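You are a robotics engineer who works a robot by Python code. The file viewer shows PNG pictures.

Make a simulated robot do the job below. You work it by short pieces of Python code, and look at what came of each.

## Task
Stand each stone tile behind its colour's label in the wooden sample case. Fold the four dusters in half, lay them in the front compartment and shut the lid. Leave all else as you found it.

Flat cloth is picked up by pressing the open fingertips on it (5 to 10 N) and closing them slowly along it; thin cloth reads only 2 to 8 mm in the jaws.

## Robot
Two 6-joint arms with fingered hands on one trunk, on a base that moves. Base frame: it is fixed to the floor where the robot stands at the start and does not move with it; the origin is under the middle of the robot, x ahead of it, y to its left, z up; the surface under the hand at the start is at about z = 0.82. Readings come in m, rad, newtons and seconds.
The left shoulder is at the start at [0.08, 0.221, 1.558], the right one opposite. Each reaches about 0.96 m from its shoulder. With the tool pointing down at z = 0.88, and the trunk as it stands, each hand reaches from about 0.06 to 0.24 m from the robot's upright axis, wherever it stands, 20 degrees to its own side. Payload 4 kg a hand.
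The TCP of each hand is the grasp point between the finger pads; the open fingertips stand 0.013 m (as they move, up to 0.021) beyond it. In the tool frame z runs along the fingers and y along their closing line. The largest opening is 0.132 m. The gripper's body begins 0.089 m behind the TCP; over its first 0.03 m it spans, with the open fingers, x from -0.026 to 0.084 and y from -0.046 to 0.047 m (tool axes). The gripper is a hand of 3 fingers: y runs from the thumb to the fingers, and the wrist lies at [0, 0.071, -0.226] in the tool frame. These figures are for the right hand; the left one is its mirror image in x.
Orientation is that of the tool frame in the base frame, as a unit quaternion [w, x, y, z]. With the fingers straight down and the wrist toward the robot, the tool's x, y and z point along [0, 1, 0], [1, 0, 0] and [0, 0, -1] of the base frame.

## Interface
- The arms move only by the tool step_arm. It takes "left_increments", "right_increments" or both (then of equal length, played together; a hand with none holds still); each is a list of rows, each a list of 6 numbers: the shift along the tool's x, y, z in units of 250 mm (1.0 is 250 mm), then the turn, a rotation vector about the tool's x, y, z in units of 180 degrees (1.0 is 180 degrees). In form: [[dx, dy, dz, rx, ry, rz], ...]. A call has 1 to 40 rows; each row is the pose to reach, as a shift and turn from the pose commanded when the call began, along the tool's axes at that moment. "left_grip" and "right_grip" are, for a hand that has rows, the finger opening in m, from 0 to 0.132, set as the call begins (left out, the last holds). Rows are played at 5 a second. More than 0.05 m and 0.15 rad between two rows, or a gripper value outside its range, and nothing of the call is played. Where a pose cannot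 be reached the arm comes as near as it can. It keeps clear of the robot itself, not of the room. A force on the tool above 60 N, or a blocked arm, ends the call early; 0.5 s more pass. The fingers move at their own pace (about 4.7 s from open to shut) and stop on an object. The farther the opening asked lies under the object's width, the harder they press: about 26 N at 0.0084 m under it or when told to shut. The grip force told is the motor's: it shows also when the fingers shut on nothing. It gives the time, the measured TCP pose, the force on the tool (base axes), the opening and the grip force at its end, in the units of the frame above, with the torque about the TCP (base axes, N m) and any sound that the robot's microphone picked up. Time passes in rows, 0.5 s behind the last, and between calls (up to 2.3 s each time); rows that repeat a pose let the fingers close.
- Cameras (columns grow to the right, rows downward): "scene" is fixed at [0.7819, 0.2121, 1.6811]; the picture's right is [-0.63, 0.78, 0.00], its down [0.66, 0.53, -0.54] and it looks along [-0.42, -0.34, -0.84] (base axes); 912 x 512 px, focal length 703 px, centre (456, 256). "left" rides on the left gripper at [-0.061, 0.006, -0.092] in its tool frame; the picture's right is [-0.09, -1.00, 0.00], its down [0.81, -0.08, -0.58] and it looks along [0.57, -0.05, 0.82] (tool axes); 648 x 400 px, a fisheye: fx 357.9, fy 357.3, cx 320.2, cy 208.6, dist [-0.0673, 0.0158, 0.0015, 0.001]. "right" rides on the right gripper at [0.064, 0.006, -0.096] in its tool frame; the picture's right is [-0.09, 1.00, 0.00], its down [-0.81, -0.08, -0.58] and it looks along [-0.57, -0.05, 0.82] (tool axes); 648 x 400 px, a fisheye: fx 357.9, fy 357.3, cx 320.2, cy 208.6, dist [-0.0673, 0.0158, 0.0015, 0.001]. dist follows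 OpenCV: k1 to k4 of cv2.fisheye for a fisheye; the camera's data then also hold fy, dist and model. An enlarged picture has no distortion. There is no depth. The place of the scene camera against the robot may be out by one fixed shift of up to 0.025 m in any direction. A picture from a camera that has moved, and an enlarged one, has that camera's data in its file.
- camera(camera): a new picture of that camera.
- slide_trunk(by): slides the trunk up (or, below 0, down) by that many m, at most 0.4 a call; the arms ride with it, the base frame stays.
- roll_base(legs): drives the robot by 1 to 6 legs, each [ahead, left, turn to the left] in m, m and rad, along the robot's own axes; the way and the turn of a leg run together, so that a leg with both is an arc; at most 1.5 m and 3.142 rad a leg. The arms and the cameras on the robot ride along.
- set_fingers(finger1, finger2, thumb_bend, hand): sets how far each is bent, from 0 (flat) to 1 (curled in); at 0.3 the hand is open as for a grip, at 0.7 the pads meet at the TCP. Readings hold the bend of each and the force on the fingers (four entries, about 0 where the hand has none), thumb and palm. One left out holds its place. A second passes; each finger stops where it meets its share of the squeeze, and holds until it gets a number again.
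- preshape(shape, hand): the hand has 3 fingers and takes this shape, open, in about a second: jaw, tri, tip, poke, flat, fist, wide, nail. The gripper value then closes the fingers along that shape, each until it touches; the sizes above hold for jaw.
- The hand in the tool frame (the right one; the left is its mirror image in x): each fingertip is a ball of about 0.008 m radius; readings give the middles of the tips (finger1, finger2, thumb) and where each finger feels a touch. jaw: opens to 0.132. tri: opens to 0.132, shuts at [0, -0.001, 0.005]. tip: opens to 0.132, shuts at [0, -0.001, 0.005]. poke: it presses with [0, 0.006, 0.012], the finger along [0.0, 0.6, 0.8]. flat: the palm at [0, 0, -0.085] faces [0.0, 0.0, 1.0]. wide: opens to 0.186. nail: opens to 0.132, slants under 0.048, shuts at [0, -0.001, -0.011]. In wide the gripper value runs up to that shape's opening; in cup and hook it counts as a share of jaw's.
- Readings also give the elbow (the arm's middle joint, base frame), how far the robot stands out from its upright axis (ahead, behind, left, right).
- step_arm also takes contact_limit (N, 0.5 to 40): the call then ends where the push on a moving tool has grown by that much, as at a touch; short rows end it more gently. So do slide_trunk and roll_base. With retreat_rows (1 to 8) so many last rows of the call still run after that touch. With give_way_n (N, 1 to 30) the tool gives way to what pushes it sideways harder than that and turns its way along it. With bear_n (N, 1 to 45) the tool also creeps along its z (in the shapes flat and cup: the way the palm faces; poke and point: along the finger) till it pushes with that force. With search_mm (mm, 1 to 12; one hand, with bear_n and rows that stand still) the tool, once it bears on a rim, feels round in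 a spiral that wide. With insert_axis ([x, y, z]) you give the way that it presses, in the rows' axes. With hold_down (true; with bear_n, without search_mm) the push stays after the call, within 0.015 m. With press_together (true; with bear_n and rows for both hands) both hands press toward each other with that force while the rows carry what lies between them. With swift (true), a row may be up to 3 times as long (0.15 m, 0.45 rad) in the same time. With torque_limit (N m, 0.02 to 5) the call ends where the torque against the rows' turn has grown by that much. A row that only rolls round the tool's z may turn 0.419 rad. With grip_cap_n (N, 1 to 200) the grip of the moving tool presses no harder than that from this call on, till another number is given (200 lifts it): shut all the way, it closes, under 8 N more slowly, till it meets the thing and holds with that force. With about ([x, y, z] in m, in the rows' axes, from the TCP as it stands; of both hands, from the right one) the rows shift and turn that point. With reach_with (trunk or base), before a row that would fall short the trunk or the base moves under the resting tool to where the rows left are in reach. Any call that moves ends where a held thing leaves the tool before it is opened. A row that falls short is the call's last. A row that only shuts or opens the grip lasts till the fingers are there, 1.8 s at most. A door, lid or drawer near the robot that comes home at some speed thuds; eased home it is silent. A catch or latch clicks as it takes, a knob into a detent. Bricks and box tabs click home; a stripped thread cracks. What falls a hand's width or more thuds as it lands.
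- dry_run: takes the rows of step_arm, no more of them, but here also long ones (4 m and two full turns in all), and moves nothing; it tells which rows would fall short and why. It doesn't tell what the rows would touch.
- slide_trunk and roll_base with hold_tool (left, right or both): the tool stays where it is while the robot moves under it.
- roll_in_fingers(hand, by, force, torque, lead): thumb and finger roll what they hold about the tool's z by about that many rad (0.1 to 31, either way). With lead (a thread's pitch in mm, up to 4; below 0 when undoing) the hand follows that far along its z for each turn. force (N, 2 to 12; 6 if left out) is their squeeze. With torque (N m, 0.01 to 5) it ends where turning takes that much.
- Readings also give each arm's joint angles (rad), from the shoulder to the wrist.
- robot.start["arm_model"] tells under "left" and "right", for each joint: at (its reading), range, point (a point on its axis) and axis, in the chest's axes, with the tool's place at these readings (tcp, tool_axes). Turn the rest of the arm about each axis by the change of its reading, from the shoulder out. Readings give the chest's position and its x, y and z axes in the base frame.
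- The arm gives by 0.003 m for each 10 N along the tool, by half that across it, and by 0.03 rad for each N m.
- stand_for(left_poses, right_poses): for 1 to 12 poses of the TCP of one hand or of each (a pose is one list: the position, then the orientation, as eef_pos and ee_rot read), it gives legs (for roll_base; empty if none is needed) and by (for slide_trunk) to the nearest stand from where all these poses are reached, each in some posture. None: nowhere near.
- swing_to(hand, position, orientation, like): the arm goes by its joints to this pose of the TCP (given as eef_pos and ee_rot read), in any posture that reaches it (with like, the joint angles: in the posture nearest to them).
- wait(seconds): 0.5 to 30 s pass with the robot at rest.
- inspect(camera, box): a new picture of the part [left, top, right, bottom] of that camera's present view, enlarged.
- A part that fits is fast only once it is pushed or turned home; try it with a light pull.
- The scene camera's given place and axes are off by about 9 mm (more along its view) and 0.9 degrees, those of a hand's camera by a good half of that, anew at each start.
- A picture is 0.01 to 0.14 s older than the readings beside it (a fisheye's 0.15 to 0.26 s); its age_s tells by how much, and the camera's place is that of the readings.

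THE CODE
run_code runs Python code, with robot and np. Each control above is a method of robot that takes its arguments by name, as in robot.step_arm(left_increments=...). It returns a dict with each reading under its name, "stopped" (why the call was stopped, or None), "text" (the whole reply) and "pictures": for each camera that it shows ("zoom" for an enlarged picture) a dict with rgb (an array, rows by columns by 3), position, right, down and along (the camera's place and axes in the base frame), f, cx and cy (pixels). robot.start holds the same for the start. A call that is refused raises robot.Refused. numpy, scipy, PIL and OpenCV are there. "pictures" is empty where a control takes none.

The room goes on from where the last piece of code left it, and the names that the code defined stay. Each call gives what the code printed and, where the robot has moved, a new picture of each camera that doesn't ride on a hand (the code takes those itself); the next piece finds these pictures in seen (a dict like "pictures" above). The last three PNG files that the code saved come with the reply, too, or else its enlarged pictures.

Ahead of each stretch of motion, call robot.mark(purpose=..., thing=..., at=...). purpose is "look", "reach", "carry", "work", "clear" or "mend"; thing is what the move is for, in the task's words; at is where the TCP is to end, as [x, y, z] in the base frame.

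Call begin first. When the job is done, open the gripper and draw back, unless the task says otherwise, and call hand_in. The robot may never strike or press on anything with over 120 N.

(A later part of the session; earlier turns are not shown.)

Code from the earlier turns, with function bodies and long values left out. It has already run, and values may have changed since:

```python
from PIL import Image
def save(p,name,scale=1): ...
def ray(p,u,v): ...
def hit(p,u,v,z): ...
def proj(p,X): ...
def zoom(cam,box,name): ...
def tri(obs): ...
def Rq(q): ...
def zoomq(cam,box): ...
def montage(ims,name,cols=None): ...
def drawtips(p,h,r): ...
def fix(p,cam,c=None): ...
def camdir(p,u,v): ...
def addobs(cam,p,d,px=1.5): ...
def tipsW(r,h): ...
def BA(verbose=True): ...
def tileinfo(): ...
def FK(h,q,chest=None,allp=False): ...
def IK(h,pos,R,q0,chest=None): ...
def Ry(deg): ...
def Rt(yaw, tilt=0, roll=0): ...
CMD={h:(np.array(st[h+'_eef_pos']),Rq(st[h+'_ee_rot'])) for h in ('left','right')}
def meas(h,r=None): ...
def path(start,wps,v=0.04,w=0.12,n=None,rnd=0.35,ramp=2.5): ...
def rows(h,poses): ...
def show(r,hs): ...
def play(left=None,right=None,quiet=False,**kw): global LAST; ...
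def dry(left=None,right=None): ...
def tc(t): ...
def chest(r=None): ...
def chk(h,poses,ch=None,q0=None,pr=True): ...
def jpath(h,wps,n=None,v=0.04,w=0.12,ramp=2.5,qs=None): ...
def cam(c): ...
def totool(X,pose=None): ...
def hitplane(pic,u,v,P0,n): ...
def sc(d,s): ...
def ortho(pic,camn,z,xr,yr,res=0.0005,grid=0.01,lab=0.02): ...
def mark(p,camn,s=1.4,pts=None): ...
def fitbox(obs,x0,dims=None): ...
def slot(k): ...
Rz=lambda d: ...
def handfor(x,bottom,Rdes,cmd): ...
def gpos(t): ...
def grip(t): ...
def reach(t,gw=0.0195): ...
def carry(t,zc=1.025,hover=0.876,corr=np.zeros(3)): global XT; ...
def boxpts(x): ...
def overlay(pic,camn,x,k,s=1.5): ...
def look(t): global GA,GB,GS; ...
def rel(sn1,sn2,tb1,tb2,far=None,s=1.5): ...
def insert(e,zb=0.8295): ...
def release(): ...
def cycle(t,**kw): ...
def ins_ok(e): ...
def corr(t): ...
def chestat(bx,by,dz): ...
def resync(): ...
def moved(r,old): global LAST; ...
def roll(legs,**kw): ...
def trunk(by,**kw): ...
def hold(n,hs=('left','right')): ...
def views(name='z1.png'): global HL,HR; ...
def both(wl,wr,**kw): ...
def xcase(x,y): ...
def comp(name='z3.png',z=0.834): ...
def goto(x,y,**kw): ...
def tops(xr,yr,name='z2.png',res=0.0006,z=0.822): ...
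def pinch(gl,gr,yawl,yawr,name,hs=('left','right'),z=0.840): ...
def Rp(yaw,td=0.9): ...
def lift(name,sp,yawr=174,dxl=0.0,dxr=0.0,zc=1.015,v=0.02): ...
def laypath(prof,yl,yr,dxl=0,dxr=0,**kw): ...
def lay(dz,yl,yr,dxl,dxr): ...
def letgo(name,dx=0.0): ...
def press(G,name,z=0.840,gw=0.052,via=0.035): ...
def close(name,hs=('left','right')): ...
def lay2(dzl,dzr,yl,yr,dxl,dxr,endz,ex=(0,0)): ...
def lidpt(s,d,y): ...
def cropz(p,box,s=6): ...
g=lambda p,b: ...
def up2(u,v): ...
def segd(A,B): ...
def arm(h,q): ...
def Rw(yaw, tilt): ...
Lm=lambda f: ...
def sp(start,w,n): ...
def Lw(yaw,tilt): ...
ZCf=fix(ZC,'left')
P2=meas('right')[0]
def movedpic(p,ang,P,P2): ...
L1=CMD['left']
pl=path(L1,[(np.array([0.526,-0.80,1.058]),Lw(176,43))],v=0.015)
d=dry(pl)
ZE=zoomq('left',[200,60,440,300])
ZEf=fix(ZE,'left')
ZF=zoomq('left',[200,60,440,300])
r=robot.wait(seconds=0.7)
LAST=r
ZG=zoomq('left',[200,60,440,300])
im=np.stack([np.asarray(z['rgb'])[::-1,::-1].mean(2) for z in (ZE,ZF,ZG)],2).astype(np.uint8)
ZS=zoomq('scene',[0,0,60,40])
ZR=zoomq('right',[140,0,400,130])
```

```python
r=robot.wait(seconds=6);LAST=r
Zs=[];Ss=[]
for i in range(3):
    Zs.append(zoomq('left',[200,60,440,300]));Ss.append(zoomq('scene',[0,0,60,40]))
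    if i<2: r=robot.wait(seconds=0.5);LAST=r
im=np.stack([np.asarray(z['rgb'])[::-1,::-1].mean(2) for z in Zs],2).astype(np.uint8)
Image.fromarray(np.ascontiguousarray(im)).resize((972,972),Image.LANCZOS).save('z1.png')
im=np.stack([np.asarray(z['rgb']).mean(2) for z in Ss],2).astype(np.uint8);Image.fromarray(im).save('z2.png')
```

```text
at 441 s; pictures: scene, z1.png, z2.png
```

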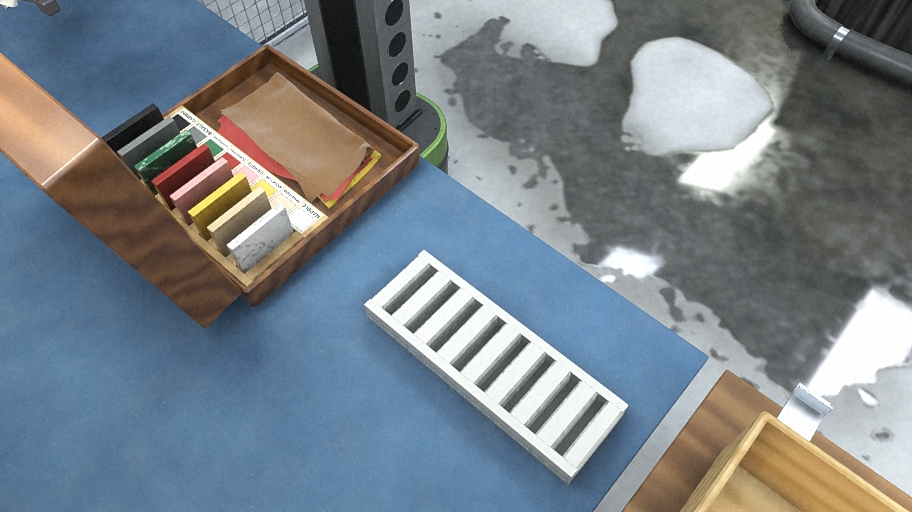

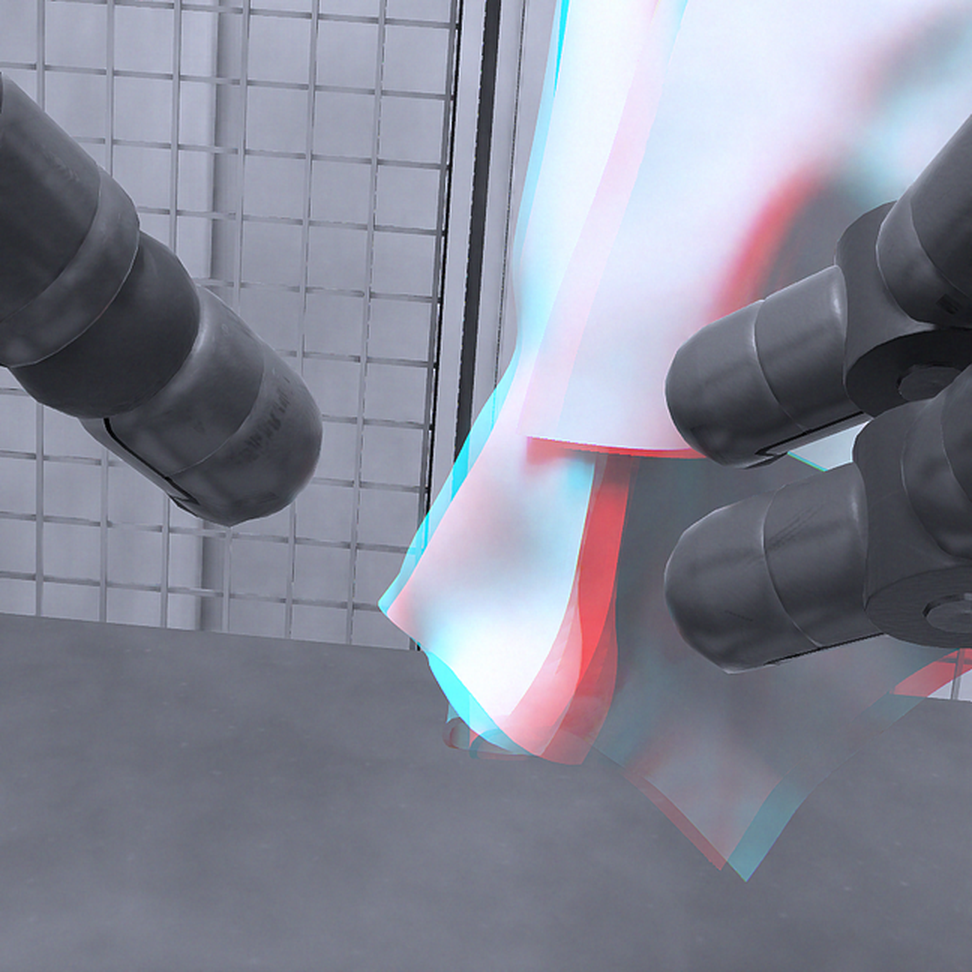

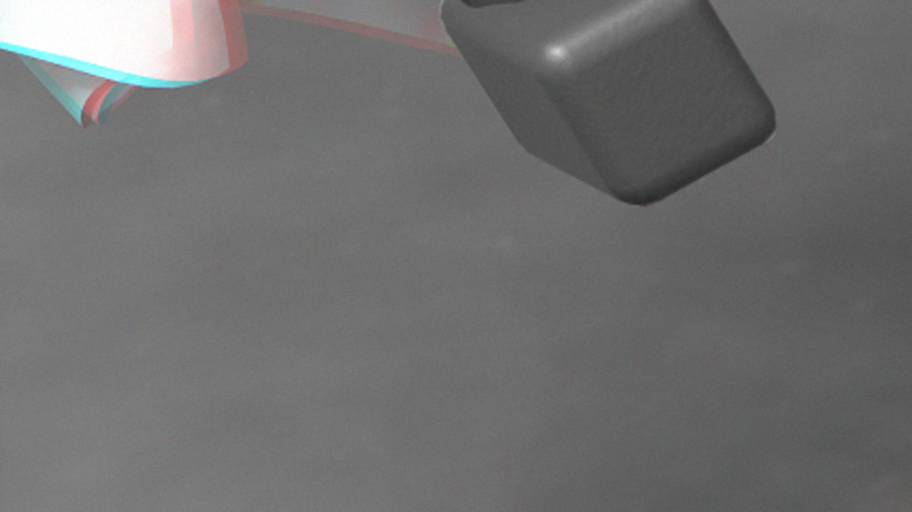

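```python
ZEf=fix(Zs[1],'left');ZSf=fix(Ss[1],'scene')
for nm,uv in (('NL',(545,445)),('FRtip',(383,605)),('FRlow',(530,755)),('NR',(735,875))):
    for y in (-0.84,-0.86,-0.88,-0.90,-0.92,-0.94):
        X=hitplane(ZEf,*up2(*uv),[0,y,0],np.array([0,1.,0]))
        print(nm,X.round(3),'d',np.linalg.norm(X-P2).round(3),'scene',np.round(proj(ZSf,X)).ravel(),'viewC',(np.round((647-np.array(proj(ZCf,X)))*1.5)).ravel())
```

```text
NL [ 0.519 -0.84   1.048] d 0.192 scene [  13. -258.] viewC [493. 628.]
NL [ 0.517 -0.86   1.043] d 0.191 scene [ -50. -290.] viewC [504. 633.]
NL [ 0.516 -0.88   1.037] d 0.192 scene [-111. -322.] viewC [514. 637.]
NL [ 0.515 -0.9    1.032] d 0.195 scene [-171. -352.] viewC [522. 641.]
NL [ 0.514 -0.92   1.026] d 0.201 scene [-229. -382.] viewC [529. 644.]
NL [ 0.512 -0.94   1.02 ] d 0.208 scene [-286. -412.] viewC [535. 647.]
FRtip [ 0.539 -0.84   1.024] d 0.218 scene [-33.  19.] viewC [407. 715.]
FRtip [ 0.54  -0.86   1.016] d 0.221 scene [-99.  17.] viewC [416. 722.]
FRtip [ 0.541 -0.88   1.007] d 0.226 scene [-164.   15.] viewC [423. 728.]
FRtip [ 0.543 -0.9    0.999] d 0.233 scene [-228.   13.] viewC [430. 733.]
FRtip [ 0.544 -0.92   0.99 ] d 0.241 scene [-289.   11.] viewC [435. 737.]
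FRtip [ 0.545 -0.94   0.982] d 0.252 scene [-350.    9.] viewC [440. 741.]
FRlow [ 0.517 -0.84   1.003] d 0.234 scene [238.  77.] viewC [487. 802.]
FRlow [ 0.516 -0.86   0.992] d 0.239 scene [201.  82.] viewC [498. 811.]
FRlow [ 0.514 -0.88   0.981] d 0.247 scene [166.  86.] viewC [507. 818.]
FRlow [ 0.513 -0.9    0.97 ] d 0.256 scene [131.  90.] viewC [515. 824.]
FRlow [ 0.512 -0.92   0.959] d 0.267 scene [98. 93.] viewC [521. 830.]
FRlow [ 0.51  -0.94   0.948] d 0.28 scene [66. 97.] viewC [527. 834.]
NR [ 0.487 -0.84   0.987] d 0.248 scene [543.  64.] viewC [603. 875.]
NR [ 0.482 -0.86   0.974] d 0.256 scene [538.  67.] viewC [616. 885.]
NR [ 0.476 -0.88   0.961] d 0.266 scene [534.  70.] viewC [627. 894.]
NR [ 0.471 -0.9    0.948] d 0.278 scene [529.  72.] viewC [636. 901.]
NR [ 0.466 -0.92   0.934] d 0.292 scene [525.  75.] viewC [645. 907.]
NR [ 0.461 -0.94   0.921] d 0.307 scene [521.  77.] viewC [651. 913.]
at 441 s; pictures: none, as the robot has not moved
```

```python
L1=CMD['left'];ch=chest()
for yaw in (174,171,168):
    for p in ([0.533,-0.83,1.024],[0.529,-0.866,1.02]):
        q,err=IK('left',np.array(p),Lw(yaw,40),np.array(LAST['left_joint angles']),ch);print(yaw,p,q.round(2),round(err,4))
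RlG=Lw(173,40)
pl=path(L1,[(np.array([0.534,-0.832,1.023]),RlG)],v=0.012)
d=dry(pl);assert 'every row is in reach' in d['text']
robot.mark(purpose='reach',thing='second corner of the white duster',at=[0.529,-0.866,1.02])
r=play(pl)
Zs=[]
for i in range(3):
    Zs.append(zoomq('left',[220,70,420,270]))
    if i<2: cam('scene')
im=np.stack([np.asarray(z['rgb'])[::-1,::-1].mean(2) for z in Zs],2).astype(np.uint8)
Image.fromarray(np.ascontiguousarray(im)).resize((972,972),Image.LANCZOS).save('z1.png')
```

```text
174 [0.533, -0.83, 1.024] [-0.09  0.18  0.    1.69  0.59 -1.12 -2.94] 0.0
174 [0.529, -0.866, 1.02] [-0.17  0.18  0.    1.68  0.54 -1.07 -2.88] 0.0
171 [0.533, -0.83, 1.024] [-0.08  0.2   0.    1.67  0.63 -1.15 -3.  ] 0.0
171 [0.529, -0.866, 1.02] [-0.17  0.19  0.    1.66  0.58 -1.1  -2.94] 0.0
168 [0.533, -0.83, 1.024] [-0.08  0.22  0.    1.65  0.65 -1.18 -3.02] 0.0044
168 [0.529, -0.866, 1.02] [-0.16  0.22  0.    1.63  0.62 -1.12 -2.99] 0.0
every row is in reach
left fingertips at the last pose, as now bent (base frame): [[0.509, -0.823, 1.012], [0.508, -0.842, 1.028], [0.561, -0.838, 1.021]]
left t 442.7 pos [ 0.5338 -0.8321  1.024 ] dpos [-0.2 -0.1  1. ] drot [-0.3  0.2  0.1] F [1.1, -1.5, -1.4] M [-0.07, -0.03, -0.08] w 0.0367 gf 0.1 q [-0.093, 0.173, 0.0, 1.7, 0.607, -1.131, -2.953]
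TEXT ["left joints allow a turn about the tool's z of: [0.0, -1.745]"]
at 443 s; pictures: scene, z1.png
```

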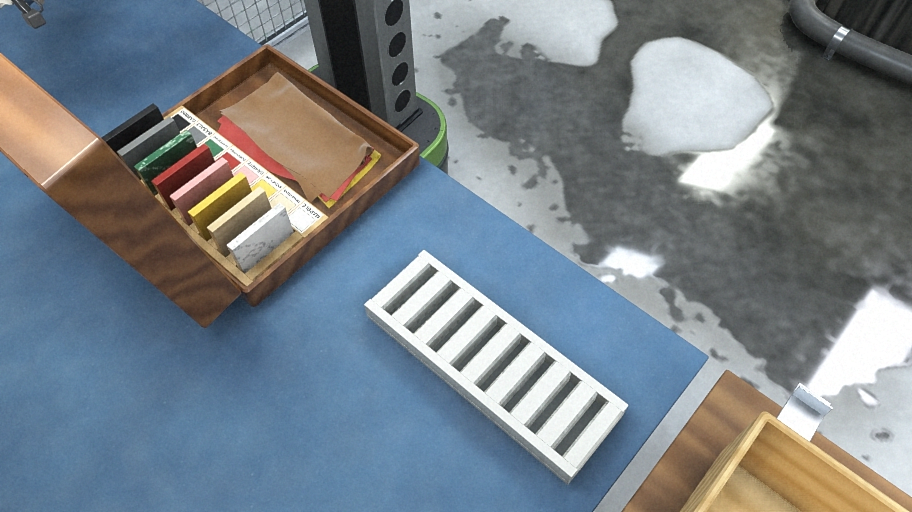

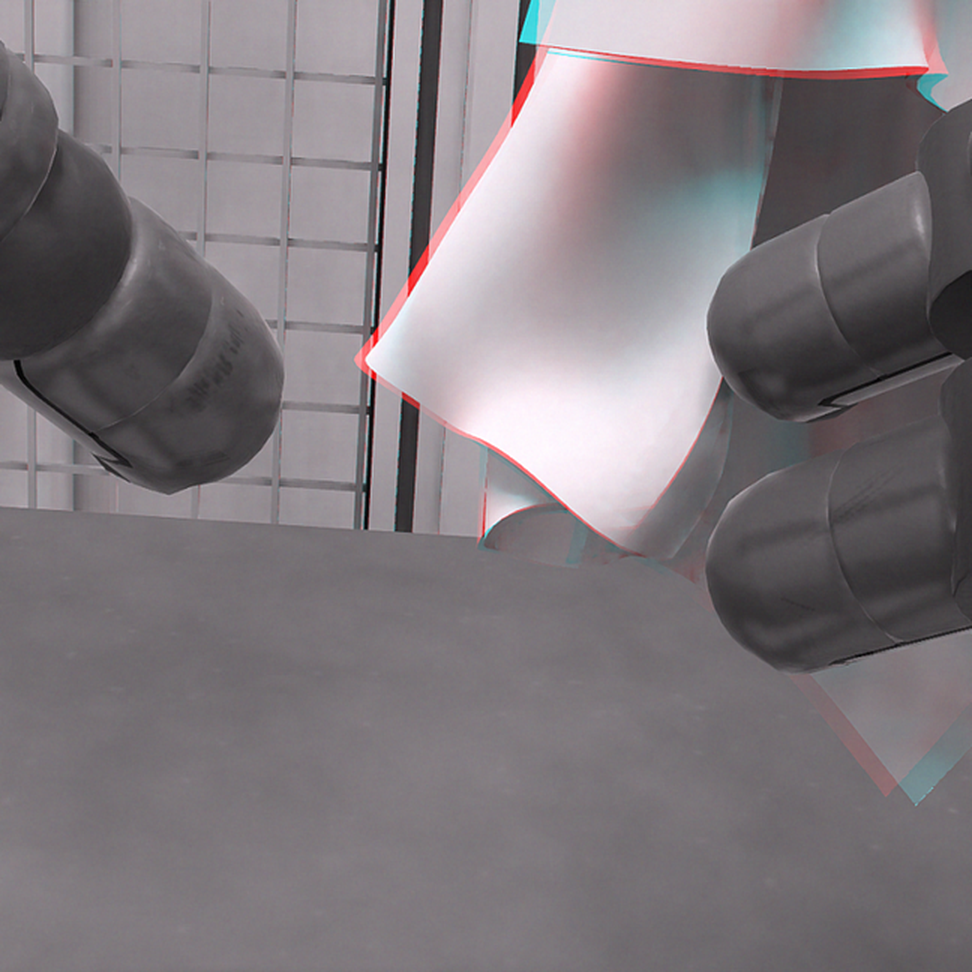

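```python
ZGf=fix(Zs[1],'left')
for nm,a_,b_ in (('NL',(545,445),(530,44)),('FRtip',(383,605),(360,360)),('FRlow',(530,755),(635,555)),('NR',(735,875),(903,800))):
    X,res=tri([(ZEf,*up2(*a_)),(ZGf,*up2(*b_))]);print(nm,X.round(4),res,np.linalg.norm(X-P2).round(3))
print(tipsW(LAST,'left').round(4))
```

```text
NL [ 0.5263 -0.8313  1.0514] [7.1, 7.1] 0.194
FRtip [ 0.5433 -0.8673  1.0137] [2.9, 2.9] 0.222
FRlow [ 0.5185 -0.8419  1.004 ] [1.9, 1.9] 0.233
NR [ 0.4728 -0.8926  0.9508] [1.4, 1.4] 0.275
[[ 0.509  -0.8234  1.013 ]
 [ 0.5077 -0.841   1.0278]
 [ 0.5605 -0.8384  1.0202]]
at 443 s; pictures: none, as the robot has not moved
```

```python
ZL=zoomq('left',[220,70,420,270]);ZS=zoomq('scene',[0,0,60,40]);ZR=zoomq('right',[150,0,330,110])
Image.fromarray(np.ascontiguousarray(np.asarray(ZL['rgb'])[::-1,::-1])).resize((972,972),Image.LANCZOS).save('z1.png');save(ZS,'z2.png');save(ZR,'z3.png')
```

```text
at 443 s; pictures: z1.png, z2.png, z3.png
```

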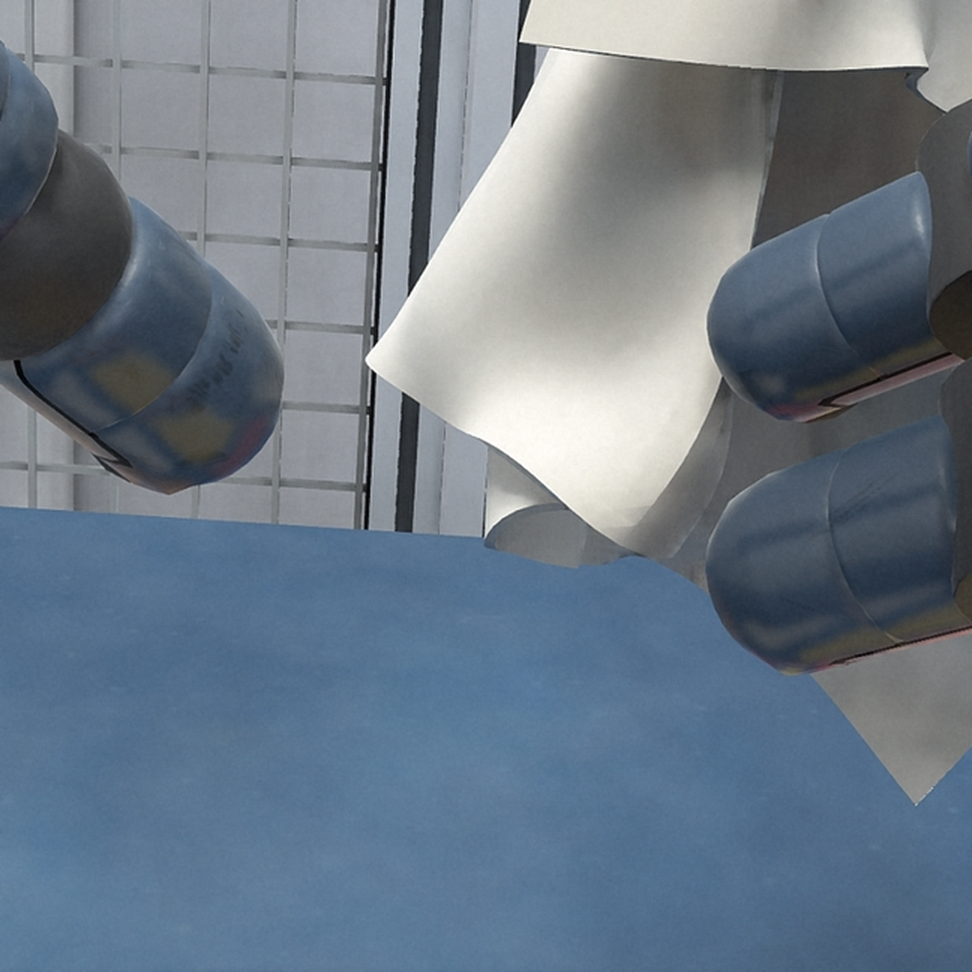

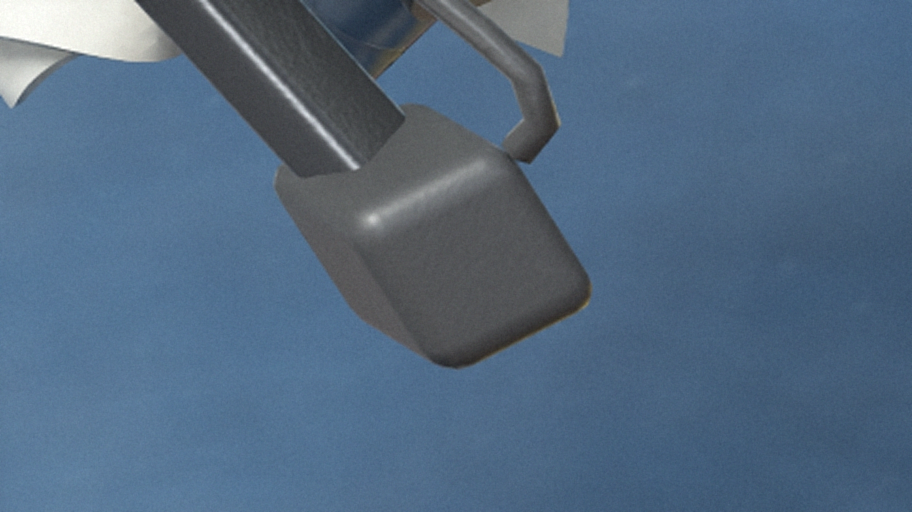

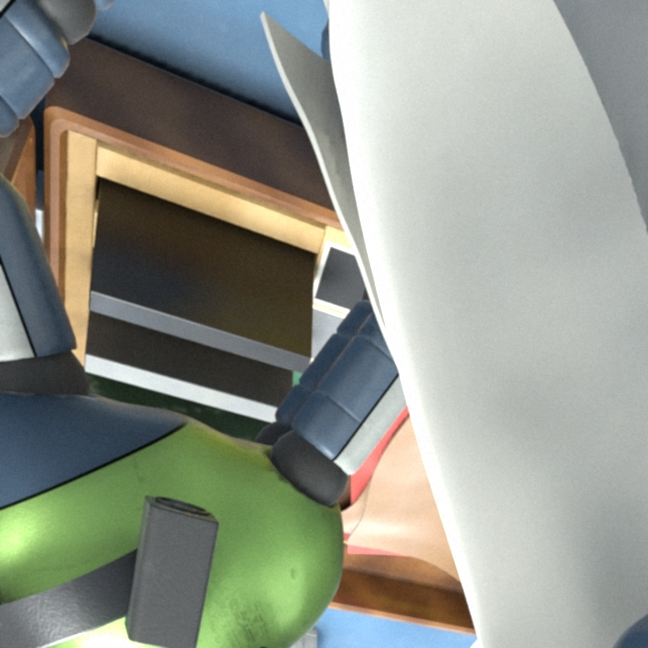

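```python
ZLf=fix(ZL,'left');ZSf=fix(ZS,'scene');ZRf=fix(ZR,'right')
print('NL',tri([(ZLf,*up2(522,42)),(ZRf,263,13)]),'asFR',tri([(ZLf,*up2(365,360)),(ZRf,263,13)]))
print('FRlow',tri([(ZLf,*up2(640,556)),(ZSf,140,62)]),'NR',tri([(ZLf,*up2(917,805)),(ZSf,563,57)]))
for uv in ((365,360),(480,437),(560,505)):
  for y in (-0.85,-0.87,-0.89,-0.91):
    X=hitplane(ZLf,*up2(*uv),[0,y,0],np.array([0,1.,0]));print(uv,X.round(3),np.round(proj(ZSf,X)).ravel(),np.round(proj(ZRf,X)).ravel())
```

```text
NL (array([ 0.53268275, -0.84959482,  1.0502676 ]), [0.0, 0.0]) asFR (array([ 0.53798959, -0.83215871,  1.026376  ]), [6.8, 6.8])
FRlow (array([ 0.51596736, -0.87103124,  0.99160326]), [1.9, 1.9]) NR (array([ 0.46202089, -0.9145057 ,  0.93599675]), [1.3, 1.3])
(365, 360) [ 0.545 -0.85   1.02 ] [-113.   40.] [ 203. -129.]
(365, 360) [ 0.545 -0.87   1.014] [-182.   18.] [ 213. -275.]
(365, 360) [ 0.546 -0.89   1.008] [-250.   -4.] [ 224. -449.]
(365, 360) [ 0.546 -0.91   1.001] [-316.  -25.] [ 238. -659.]
(480, 437) [ 0.534 -0.85   1.013] [10. 43.] [ 263. -126.]
(480, 437) [ 0.533 -0.87   1.006] [-42.  22.] [ 286. -265.]
(480, 437) [ 0.532 -0.89   0.998] [-94.   1.] [ 313. -428.]
(480, 437) [ 0.53  -0.91   0.991] [-143.  -19.] [ 346. -620.]
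(560, 505) [ 0.526 -0.85   1.007] [104.  56.] [ 304. -128.]
(560, 505) [ 0.524 -0.87   0.998] [64. 36.] [ 336. -264.]
(560, 505) [ 0.521 -0.89   0.99 ] [25. 17.] [ 373. -420.]
(560, 505) [ 0.519 -0.91   0.982] [-12.  -1.] [ 416. -602.]
at 443 s; pictures: none, as the robot has not moved
```

```python
o=np.array(ZLf['position']);d1=ray(ZLf,*up2(522,42))[1];d2=ray(ZLf,*up2(760,70))[1];nrm=np.cross(d1,d2)
for uv in ((263,13),(297,38),(330,63)): print(uv,hitplane(ZRf,*uv,o,nrm).round(4))
d2=ray(ZLf,*up2(531,2))[1]
ZT=fix(zoomq('left',[220,200,420,400]),'left');Image.fromarray(np.ascontiguousarray(np.asarray(ZT['rgb'])[::-1,::-1])).save('z1.png')
print(o.round(3))
```

```text
(263, 13) [ 0.5327 -0.8496  1.0503]
(297, 38) [ 0.5259 -0.8474  1.0501]
(330, 63) [ 0.5189 -0.845   1.0499]
[ 0.543 -0.711  1.065]
at 443 s; pictures: z1.png
```

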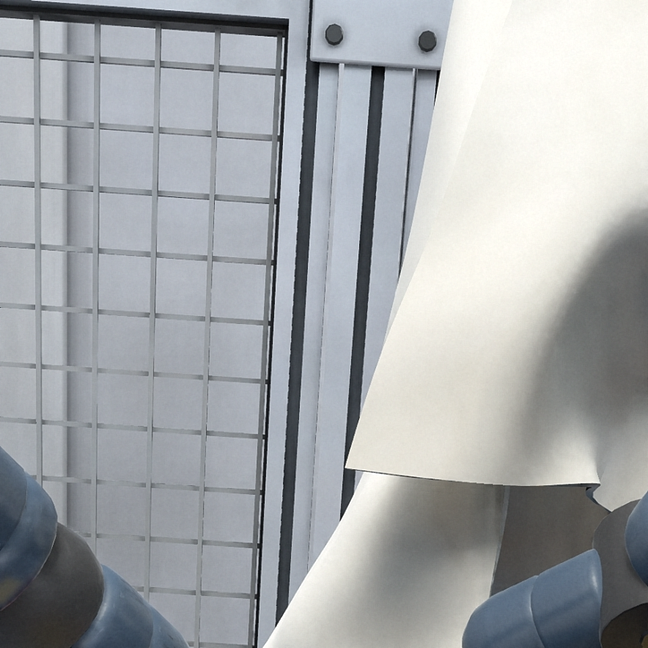

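```python
L1=CMD['left'];ch=chest()
RlG=Lw(192,66)
for p in ([0.53,-0.83,1.008],[0.527,-0.882,1.006]):
    q,err=IK('left',np.array(p),RlG,np.array(LAST['left_joint angles']),ch);print(p,q.round(2),round(err,4))
pl=path(L1,[(np.array([0.527,-0.835,1.008]),Lw(190,60)),(np.array([0.529,-0.881,1.006]),RlG)],v=0.012,w=0.09)
d=dry(pl);assert 'every row is in reach' in d['text']
robot.mark(purpose='reach',thing='second corner of the white duster',at=[0.522,-0.882,1.006])
r=play(pl,left_grip=0.05)
ZL=zoomq('left',[190,60,450,320]);Image.fromarray(np.ascontiguousarray(np.asarray(ZL['rgb'])[::-1,::-1])).resize((972,972),Image.LANCZOS).save('z1.png')
ZR=zoomq('right',[130,0,350,110]);save(ZR,'z2.png');print(tipsW(r,'left').round(3))
```

```text
[0.53, -0.83, 1.008] [-0.01 -0.01  0.    1.63  1.   -0.7  -2.93] 0.0
[0.527, -0.882, 1.006] [-0.15 -0.    0.    1.62  0.89 -0.59 -2.8 ] 0.0
every row is in reach
left fingertips at the last pose, as now bent (base frame): [[0.504, -0.886, 0.994], [0.507, -0.896, 1.016], [0.556, -0.879, 1.005]]
left t 446.3 pos [ 0.529  -0.881   1.0069] dpos [0.  0.  0.9] drot [ 0.1  0.2 -0.2] F [0.3, -1.6, -2.4] M [-0.29, -0.24, 0.03] w 0.0502 gf 0.0 q [-0.148, -0.007, 0.0, 1.634, 0.88, -0.6, -2.796]
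TEXT ["left joints allow a turn about the tool's z of: [0.0, -5.934]"]
[[ 0.496 -0.888  0.994]
 [ 0.499 -0.897  1.016]
 [ 0.563 -0.878  1.005]]
at 448 s; pictures: scene, z1.png, z2.png
```

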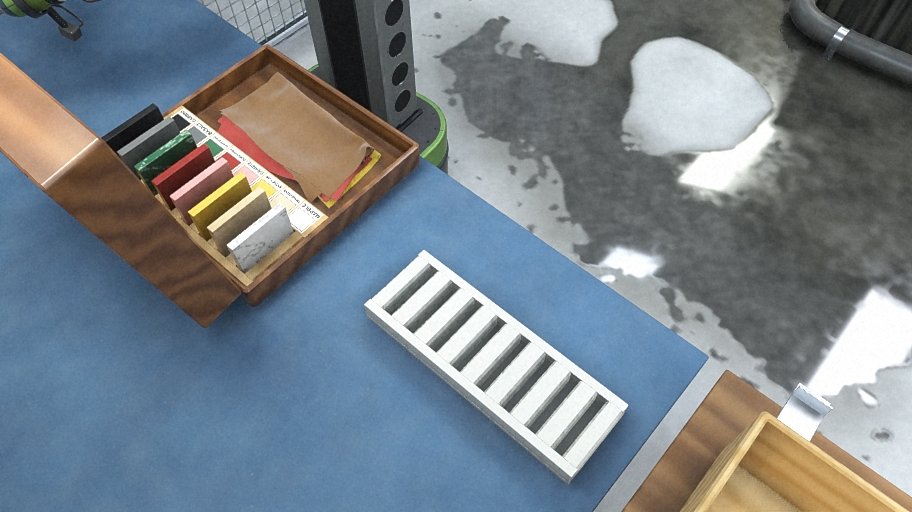

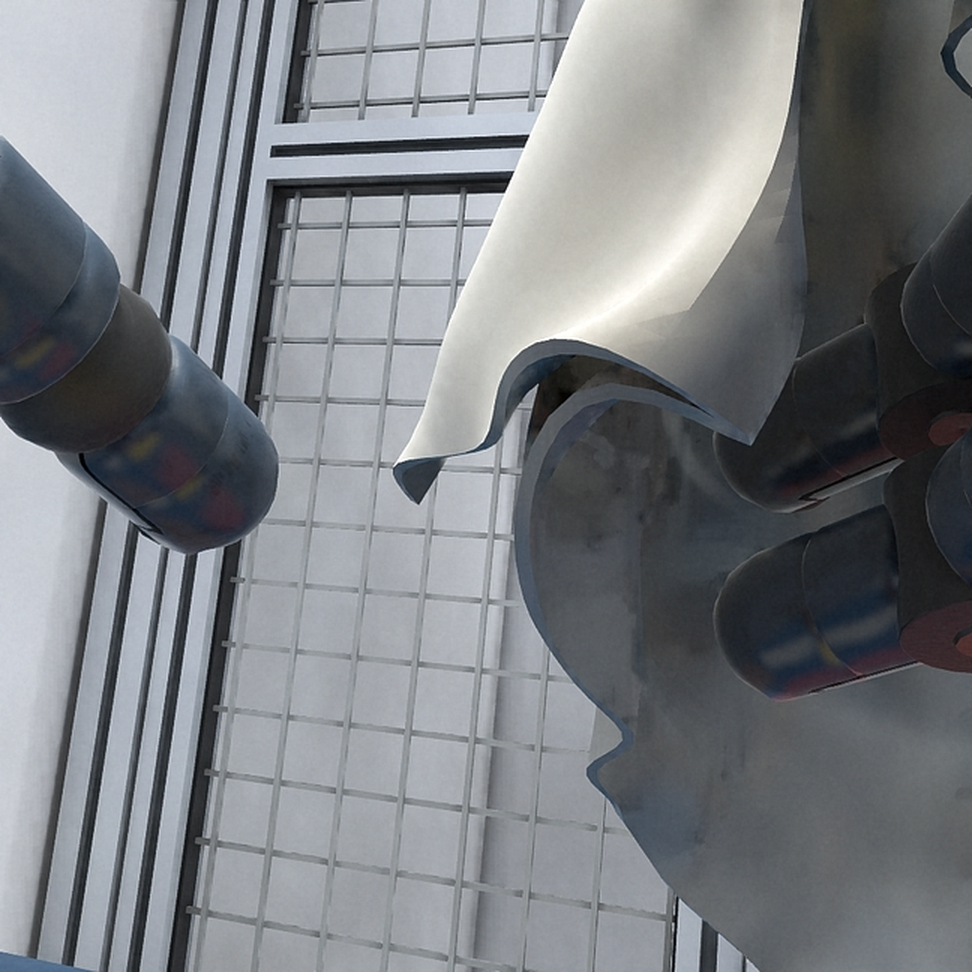

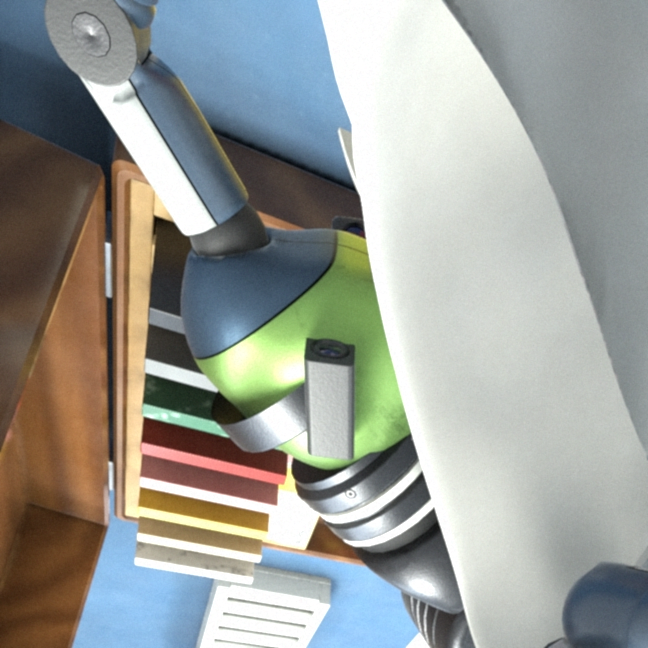

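```python
ZMf=fix(ZL,'left');p,R=meas('left');print(np.round(ZMf['position'],3),ZMf['f'])
for nm,a_,b_ in (('tip',(365,360),(397,467)),('tip2',(365,360),(418,503)),('hairpin',(635,556),(752,443)),('mid',(480,437),(560,342)),('back',(484,543),(592,772)),('kink',(928,68),(945,50))):
    X,res=tri([(ZLf,*up2(*a_)),(ZMf,*up2(*b_))]);print(nm,X.round(3),res,'tool',((X-p)@R).round(3))
for nm,uv in (('tip',(397,467)),('hairpin',(752,443)),('arch',(560,342)),('2nd',(520,520))):
    o,dv=ray(ZMf,*up2(*uv));print(nm,[((o+dv*s).round(3).tolist(),round(np.linalg.norm(o+dv*s-P2),3)) for s in (0.10,0.12,0.14,0.16)])
ZN=zoomq('left',[120,100,520,400]);Image.fromarray(np.ascontiguousarray(np.asarray(ZN['rgb'])[::-1,::-1])).resize((972,972),Image.LANCZOS).save('z1.png')
```

```text
[ 0.497 -0.758  0.992] 780.2
tip [ 0.545 -0.89   1.009] [1.5, 1.5] tool [ 0.006 -0.013  0.01 ]
tip2 [ 0.545 -0.9    1.005] [1.6, 1.6] tool [ 0.008 -0.012  0.02 ]
hairpin [ 0.509 -0.851  1.005] [9.4, 9.4] tool [-0.016  0.013 -0.03 ]
mid [ 0.526 -0.858  1.014] [8.5, 8.5] tool [-0.003 -0.002 -0.024]
back [ 0.525 -0.924  0.972] [3.3, 3.3] tool [-0.015  0.012  0.052]
kink [ 0.487 -0.869  1.049] [2.6, 2.6] tool [ 0.03   0.038 -0.036]
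tip [([0.53, -0.852, 1.004], np.float64(0.232)), ([0.536, -0.871, 1.007], np.float64(0.226)), ([0.543, -0.889, 1.009], np.float64(0.223)), ([0.55, -0.908, 1.012], np.float64(0.221))]
hairpin [([0.501, -0.857, 1.009], np.float64(0.223)), ([0.502, -0.877, 1.012], np.float64(0.216)), ([0.502, -0.896, 1.015], np.float64(0.21)), ([0.503, -0.916, 1.019], np.float64(0.207))]
arch [([0.517, -0.853, 1.016], np.float64(0.218)), ([0.521, -0.872, 1.021], np.float64(0.21)), ([0.525, -0.891, 1.026], np.float64(0.203)), ([0.529, -0.91, 1.031], np.float64(0.198))]
2nd [([0.52, -0.855, 1.001], np.float64(0.232)), ([0.524, -0.875, 1.003], np.float64(0.228)), ([0.529, -0.894, 1.004], np.float64(0.224)), ([0.533, -0.914, 1.006], np.float64(0.223))]
at 448 s; pictures: z1.png
```

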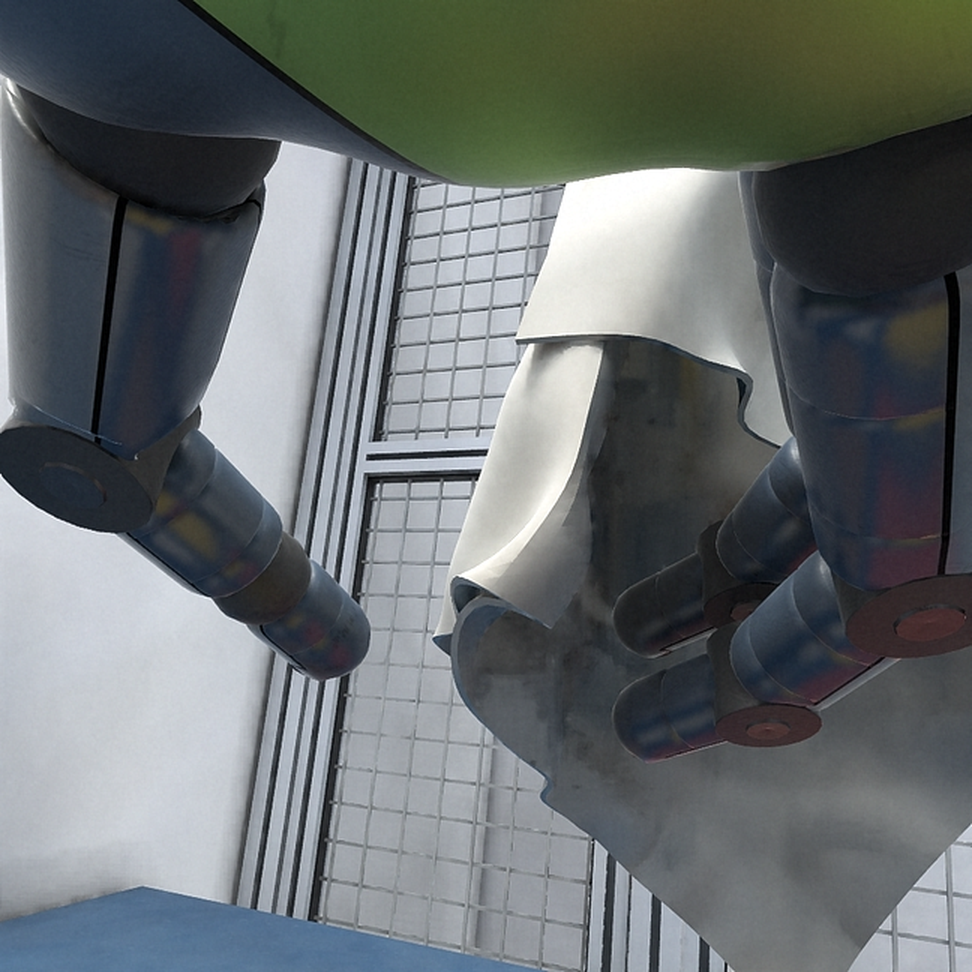

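```python
Zs=[]
for i in range(3):
    r=robot.wait(seconds=0.5+0.15*i);LAST=r;Zs.append(zoomq('left',[190,60,450,320]))
im=np.hstack([np.asarray(z['rgb'])[::-1,::-1] for z in Zs]);Image.fromarray(np.ascontiguousarray(im)).save('z1.png')
ZMf=fix(Zs[-1],'left');ZR=zoomq('right',[130,0,350,110]);save(ZR,'z2.png')
```

```text
at 452 s; pictures: scene, z1.png, z2.png
```

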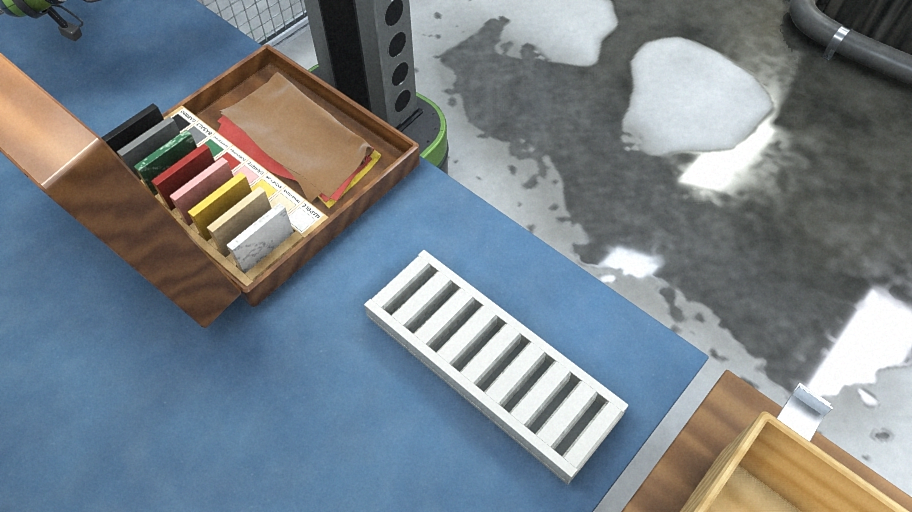

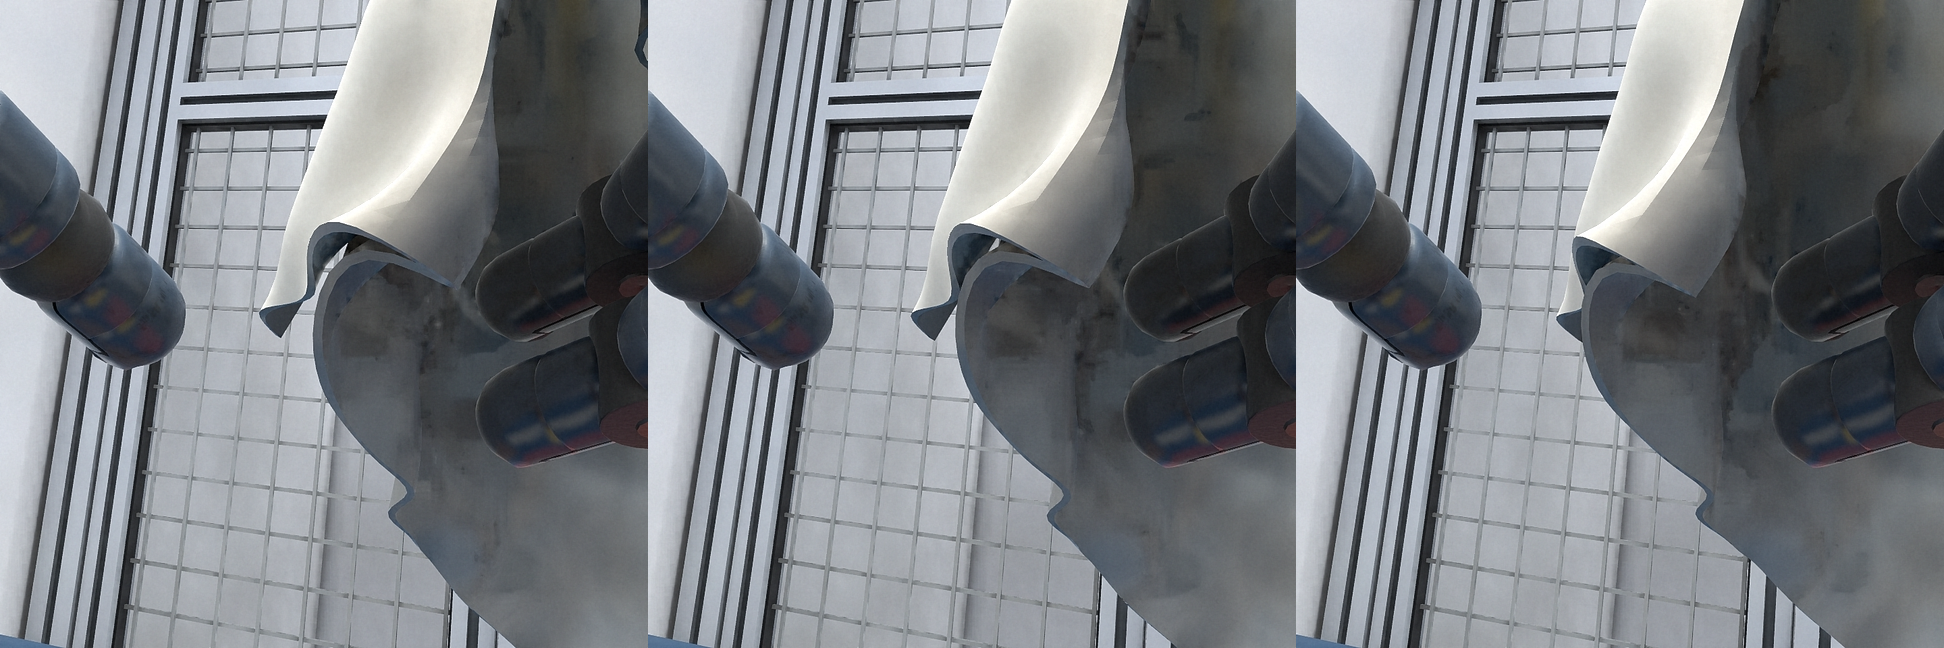

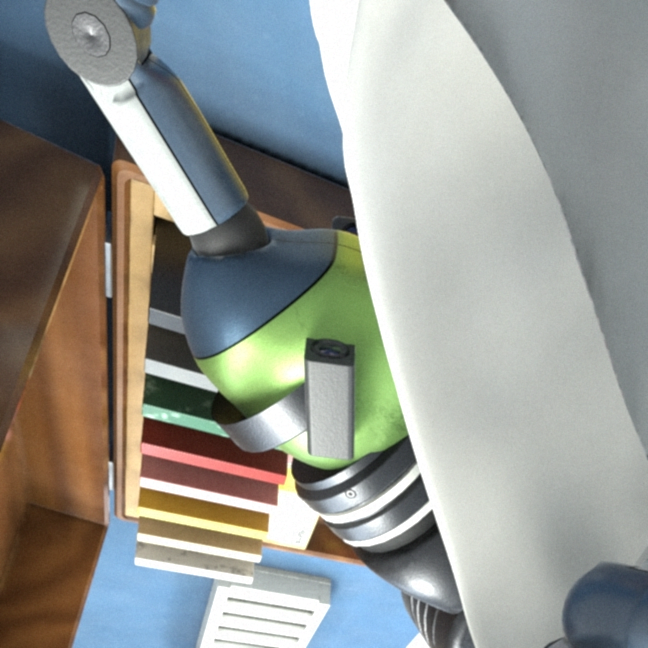

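```python
L1=CMD['left'];R1=CMD['right'];ch=chest()
Re=np.array([0.575,-0.885,1.106]);RrE=Rw(82,40)
tipE=Re+Rz(82-211)@[0.056,0,-0.215];RlP=Lw(252,64);pre=tipE-0.085*RlP[:,2]+[0,0,0.0];print(tipE,pre)
pr=[R1]*4+sp(R1,[(np.array([0.535,-0.897,1.195]),Rw(147,40)),(np.array([0.572,-0.886,1.135]),Rw(92,40)),(Re,RrE)],1)[:0]
pr+=path(R1,[(np.array([0.535,-0.897,1.185]),Rw(147,40)),(np.array([0.572,-0.886,1.13]),Rw(86,40)),(Re,RrE)],n=24,w=0.12,v=0.012,ramp=5)
pl=sp(L1,[(np.array([0.512,-0.812,1.0]),Lw(196,64)),(np.array([0.455,-0.805,0.965]),Lw(216,64)),(np.array([0.435,-0.86,0.935]),Lw(240,64)),(pre,RlP)],24);pl+=[pl[-1]]*(len(pr)-len(pl))
ql=np.array(LAST['left_joint angles']);qr=np.array(LAST['right_joint angles'])
for (a,Ra),(b,Rb) in list(zip(pl,pr)):
    ql,e1=IK('left',a,Ra,ql,ch);qr,e2=IK('right',b,Rb,qr,ch)
    print(round(np.linalg.norm((a-b)[:2]),3),ql.round(2),qr.round(2),round(e1+e2,3),round(segd(arm('left',ql),arm('right',qr)),3))
d=dry(pl,pr)
```

```text
[ 0.53975806 -0.92852017  0.891     ] [ 0.46709972 -0.90491205  0.92826155]
0.05 [-0.14 -0.    0.    1.62  0.89 -0.6  -2.81] [-0.02  0.46  0.    1.92  0.87 -1.78 -2.93] 0.0 0.334
0.056 [-0.12 -0.01  0.    1.63  0.9  -0.61 -2.82] [-0.02  0.46  0.    1.92  0.87 -1.78 -2.93] 0.0 0.339
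0.067 [-0.09 -0.02  0.    1.65  0.9  -0.63 -2.83] [-0.02  0.46  0.    1.92  0.87 -1.78 -2.93] 0.0 0.347
0.078 [-0.06 -0.03  0.    1.66  0.9  -0.65 -2.84] [-0.02  0.46  0.    1.92  0.87 -1.78 -2.93] 0.0 0.356
0.087 [-0.03 -0.05  0.    1.68  0.91 -0.66 -2.85] [-0.02  0.46  0.    1.92  0.86 -1.78 -2.92] 0.0 0.365
0.095 [-0.01 -0.07  0.    1.7   0.91 -0.67 -2.86] [-0.02  0.45  0.    1.94  0.84 -1.76 -2.9 ] 0.0 0.373
0.101 [ 0.   -0.11  0.    1.73  0.9  -0.65 -2.85] [-0.02  0.43  0.    1.96  0.79 -1.73 -2.87] 0.0 0.382
0.105 [-0.   -0.16  0.    1.76  0.84 -0.58 -2.79] [-0.03  0.4   0.    2.    0.73 -1.69 -2.82] 0.0 0.389
0.108 [-0.02 -0.21  0.    1.79  0.78 -0.5  -2.71] [-0.04  0.36  0.    2.04  0.64 -1.64 -2.74] 0.0 0.394
0.111 [-0.06 -0.27  0.    1.82  0.66 -0.42 -2.59] [-0.06  0.33  0.    2.09  0.54 -1.59 -2.66] 0.0 0.397
0.114 [-0.11 -0.31  0.    1.83  0.46 -0.33 -2.36] [-0.08  0.29  0.    2.12  0.42 -1.55 -2.57] 0.0 0.397
0.116 [-0.18 -0.35  0.    1.84  0.05 -0.26 -1.93] [-0.12  0.26  0.    2.16  0.3  -1.51 -2.47] 0.0 0.395
0.117 [-0.29 -0.38  0.    1.84 -0.6  -0.28 -1.24] [-0.16  0.23  0.    2.18  0.16 -1.48 -2.36] 0.0 0.375
0.117 [-0.41 -0.39  0.    1.83 -1.   -0.41 -0.79] [-0.21  0.21  0.    2.19  0.02 -1.46 -2.24] 0.0 0.347
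0.117 [-0.53 -0.38  0.    1.8  -1.17 -0.58 -0.56] [-0.26  0.2   0.    2.2  -0.12 -1.46 -2.12] 0.0 0.317
0.116 [-0.64 -0.35  0.    1.77 -1.23 -0.76 -0.44] [-0.31  0.19  0.    2.19 -0.27 -1.46 -1.99] 0.0 0.288
0.115 [-0.74 -0.32  0.    1.73 -1.26 -0.92 -0.37] [-0.37  0.18  0.    2.17 -0.41 -1.48 -1.86] 0.0 0.259
0.114 [-0.8  -0.27  0.    1.69 -1.26 -1.03 -0.32] [-0.42  0.19  0.    2.14 -0.55 -1.52 -1.74] 0.0 0.235
0.112 [-0.84 -0.23  0.    1.65 -1.26 -1.1  -0.3 ] [-0.47  0.2   0.    2.09 -0.67 -1.57 -1.61] 0.0 0.216
0.11 [-0.86 -0.19  0.    1.61 -1.26 -1.16 -0.28] [-0.51  0.22  0.    2.04 -0.78 -1.63 -1.5 ] 0.0 0.199
0.107 [-0.88 -0.15  0.    1.56 -1.26 -1.21 -0.26] [-0.55  0.25  0.    1.97 -0.87 -1.7  -1.38] 0.0 0.184
0.105 [-0.9  -0.1   0.    1.52 -1.26 -1.26 -0.24] [-0.58  0.29  0.    1.9  -0.94 -1.78 -1.27] 0.0 0.172
0.105 [-0.9  -0.08  0.    1.49 -1.26 -1.29 -0.23] [-0.6   0.33  0.    1.81 -1.   -1.85 -1.16] 0.0 0.165
0.107 [-0.9  -0.07  0.    1.48 -1.26 -1.3  -0.23] [-0.61  0.36  0.    1.75 -1.03 -1.9  -1.08] 0.0 0.161
0.108 [-0.9  -0.07  0.    1.48 -1.26 -1.3  -0.23] [-0.61  0.36  0.    1.71 -1.03 -1.91 -1.04] 0.0 0.16
0.109 [-0.9  -0.07  0.    1.48 -1.26 -1.3  -0.23] [-0.61  0.37  0.    1.69 -1.03 -1.92 -1.01] 0.0 0.159
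0.11 [-0.9  -0.07  0.    1.48 -1.26 -1.3  -0.23] [-0.62  0.37  0.    1.67 -1.03 -1.92 -1.  ] 0.0 0.158
0.11 [-0.9  -0.07  0.    1.48 -1.26 -1.3  -0.23] [-0.62  0.37  0.    1.67 -1.03 -1.92 -0.99] 0.0 0.158
every row is in reach
left fingertips at the last pose, as now bent (base frame): [[0.456, -0.937, 0.916], [0.466, -0.94, 0.938], [0.481, -0.874, 0.927]]
right fingertips at the last pose, as now bent (base frame): [[0.569, -0.881, 1.095], [0.588, -0.883, 1.11], [0.576, -0.888, 1.104]]
at 452 s; pictures: scene
```

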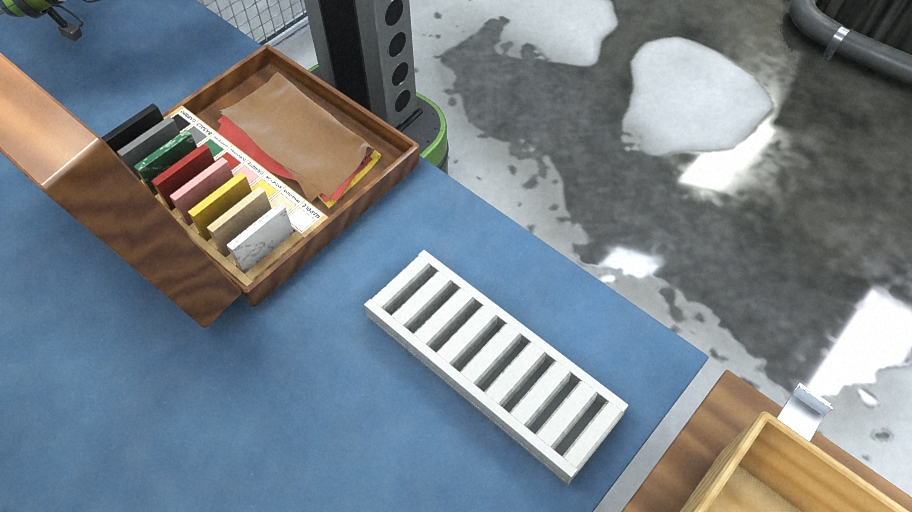

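```python
robot.mark(purpose='reach',thing='second corner of the white duster',at=[float(v) for v in tipE])
r=play(pl,pr,left_grip=0.04)
Zs=[]
for i in range(2):
    r=robot.wait(seconds=0.6);LAST=r;Zs.append(zoomq('left',[170,40,490,360]))
im=np.hstack([np.asarray(z['rgb'])[::-1,::-1] for z in Zs]);Image.fromarray(np.ascontiguousarray(im)).save('z2.png')
views();ZS=zoomq('scene',[0,0,140,140]);save(ZS,'z3.png')
```

```text
left t 458.0 pos [ 0.4673 -0.9048  0.9293] dpos [0.2 0.1 1. ] drot [-0.2 -0.1 -0.3] F [-0.5, -1.7, -2.0] M [-0.02, -0.39, 0.2] w 0.0397 gf 0.0 q [-0.911, -0.077, 0.0, 1.496, -1.257, -1.302, -0.23]
right t 458.0 pos [ 0.5749 -0.8839  1.1064] dpos [-0.1  1.1  0.4] drot [-0.3  0.  -0. ] F [2.1, -0.7, 1.9] M [0.12, 0.53, -0.1] w 0.0 gf 26.6 q [-0.623, 0.363, 0.0, 1.682, -1.037, -1.927, -0.993]
TEXT ["left joints allow a turn about the tool's z of: [1.92, -4.014]", "right joints allow a turn about the tool's z of: [0.175, -1.92]"]
at 461 s; pictures: scene, z2.png, z1.png, z3.png
```

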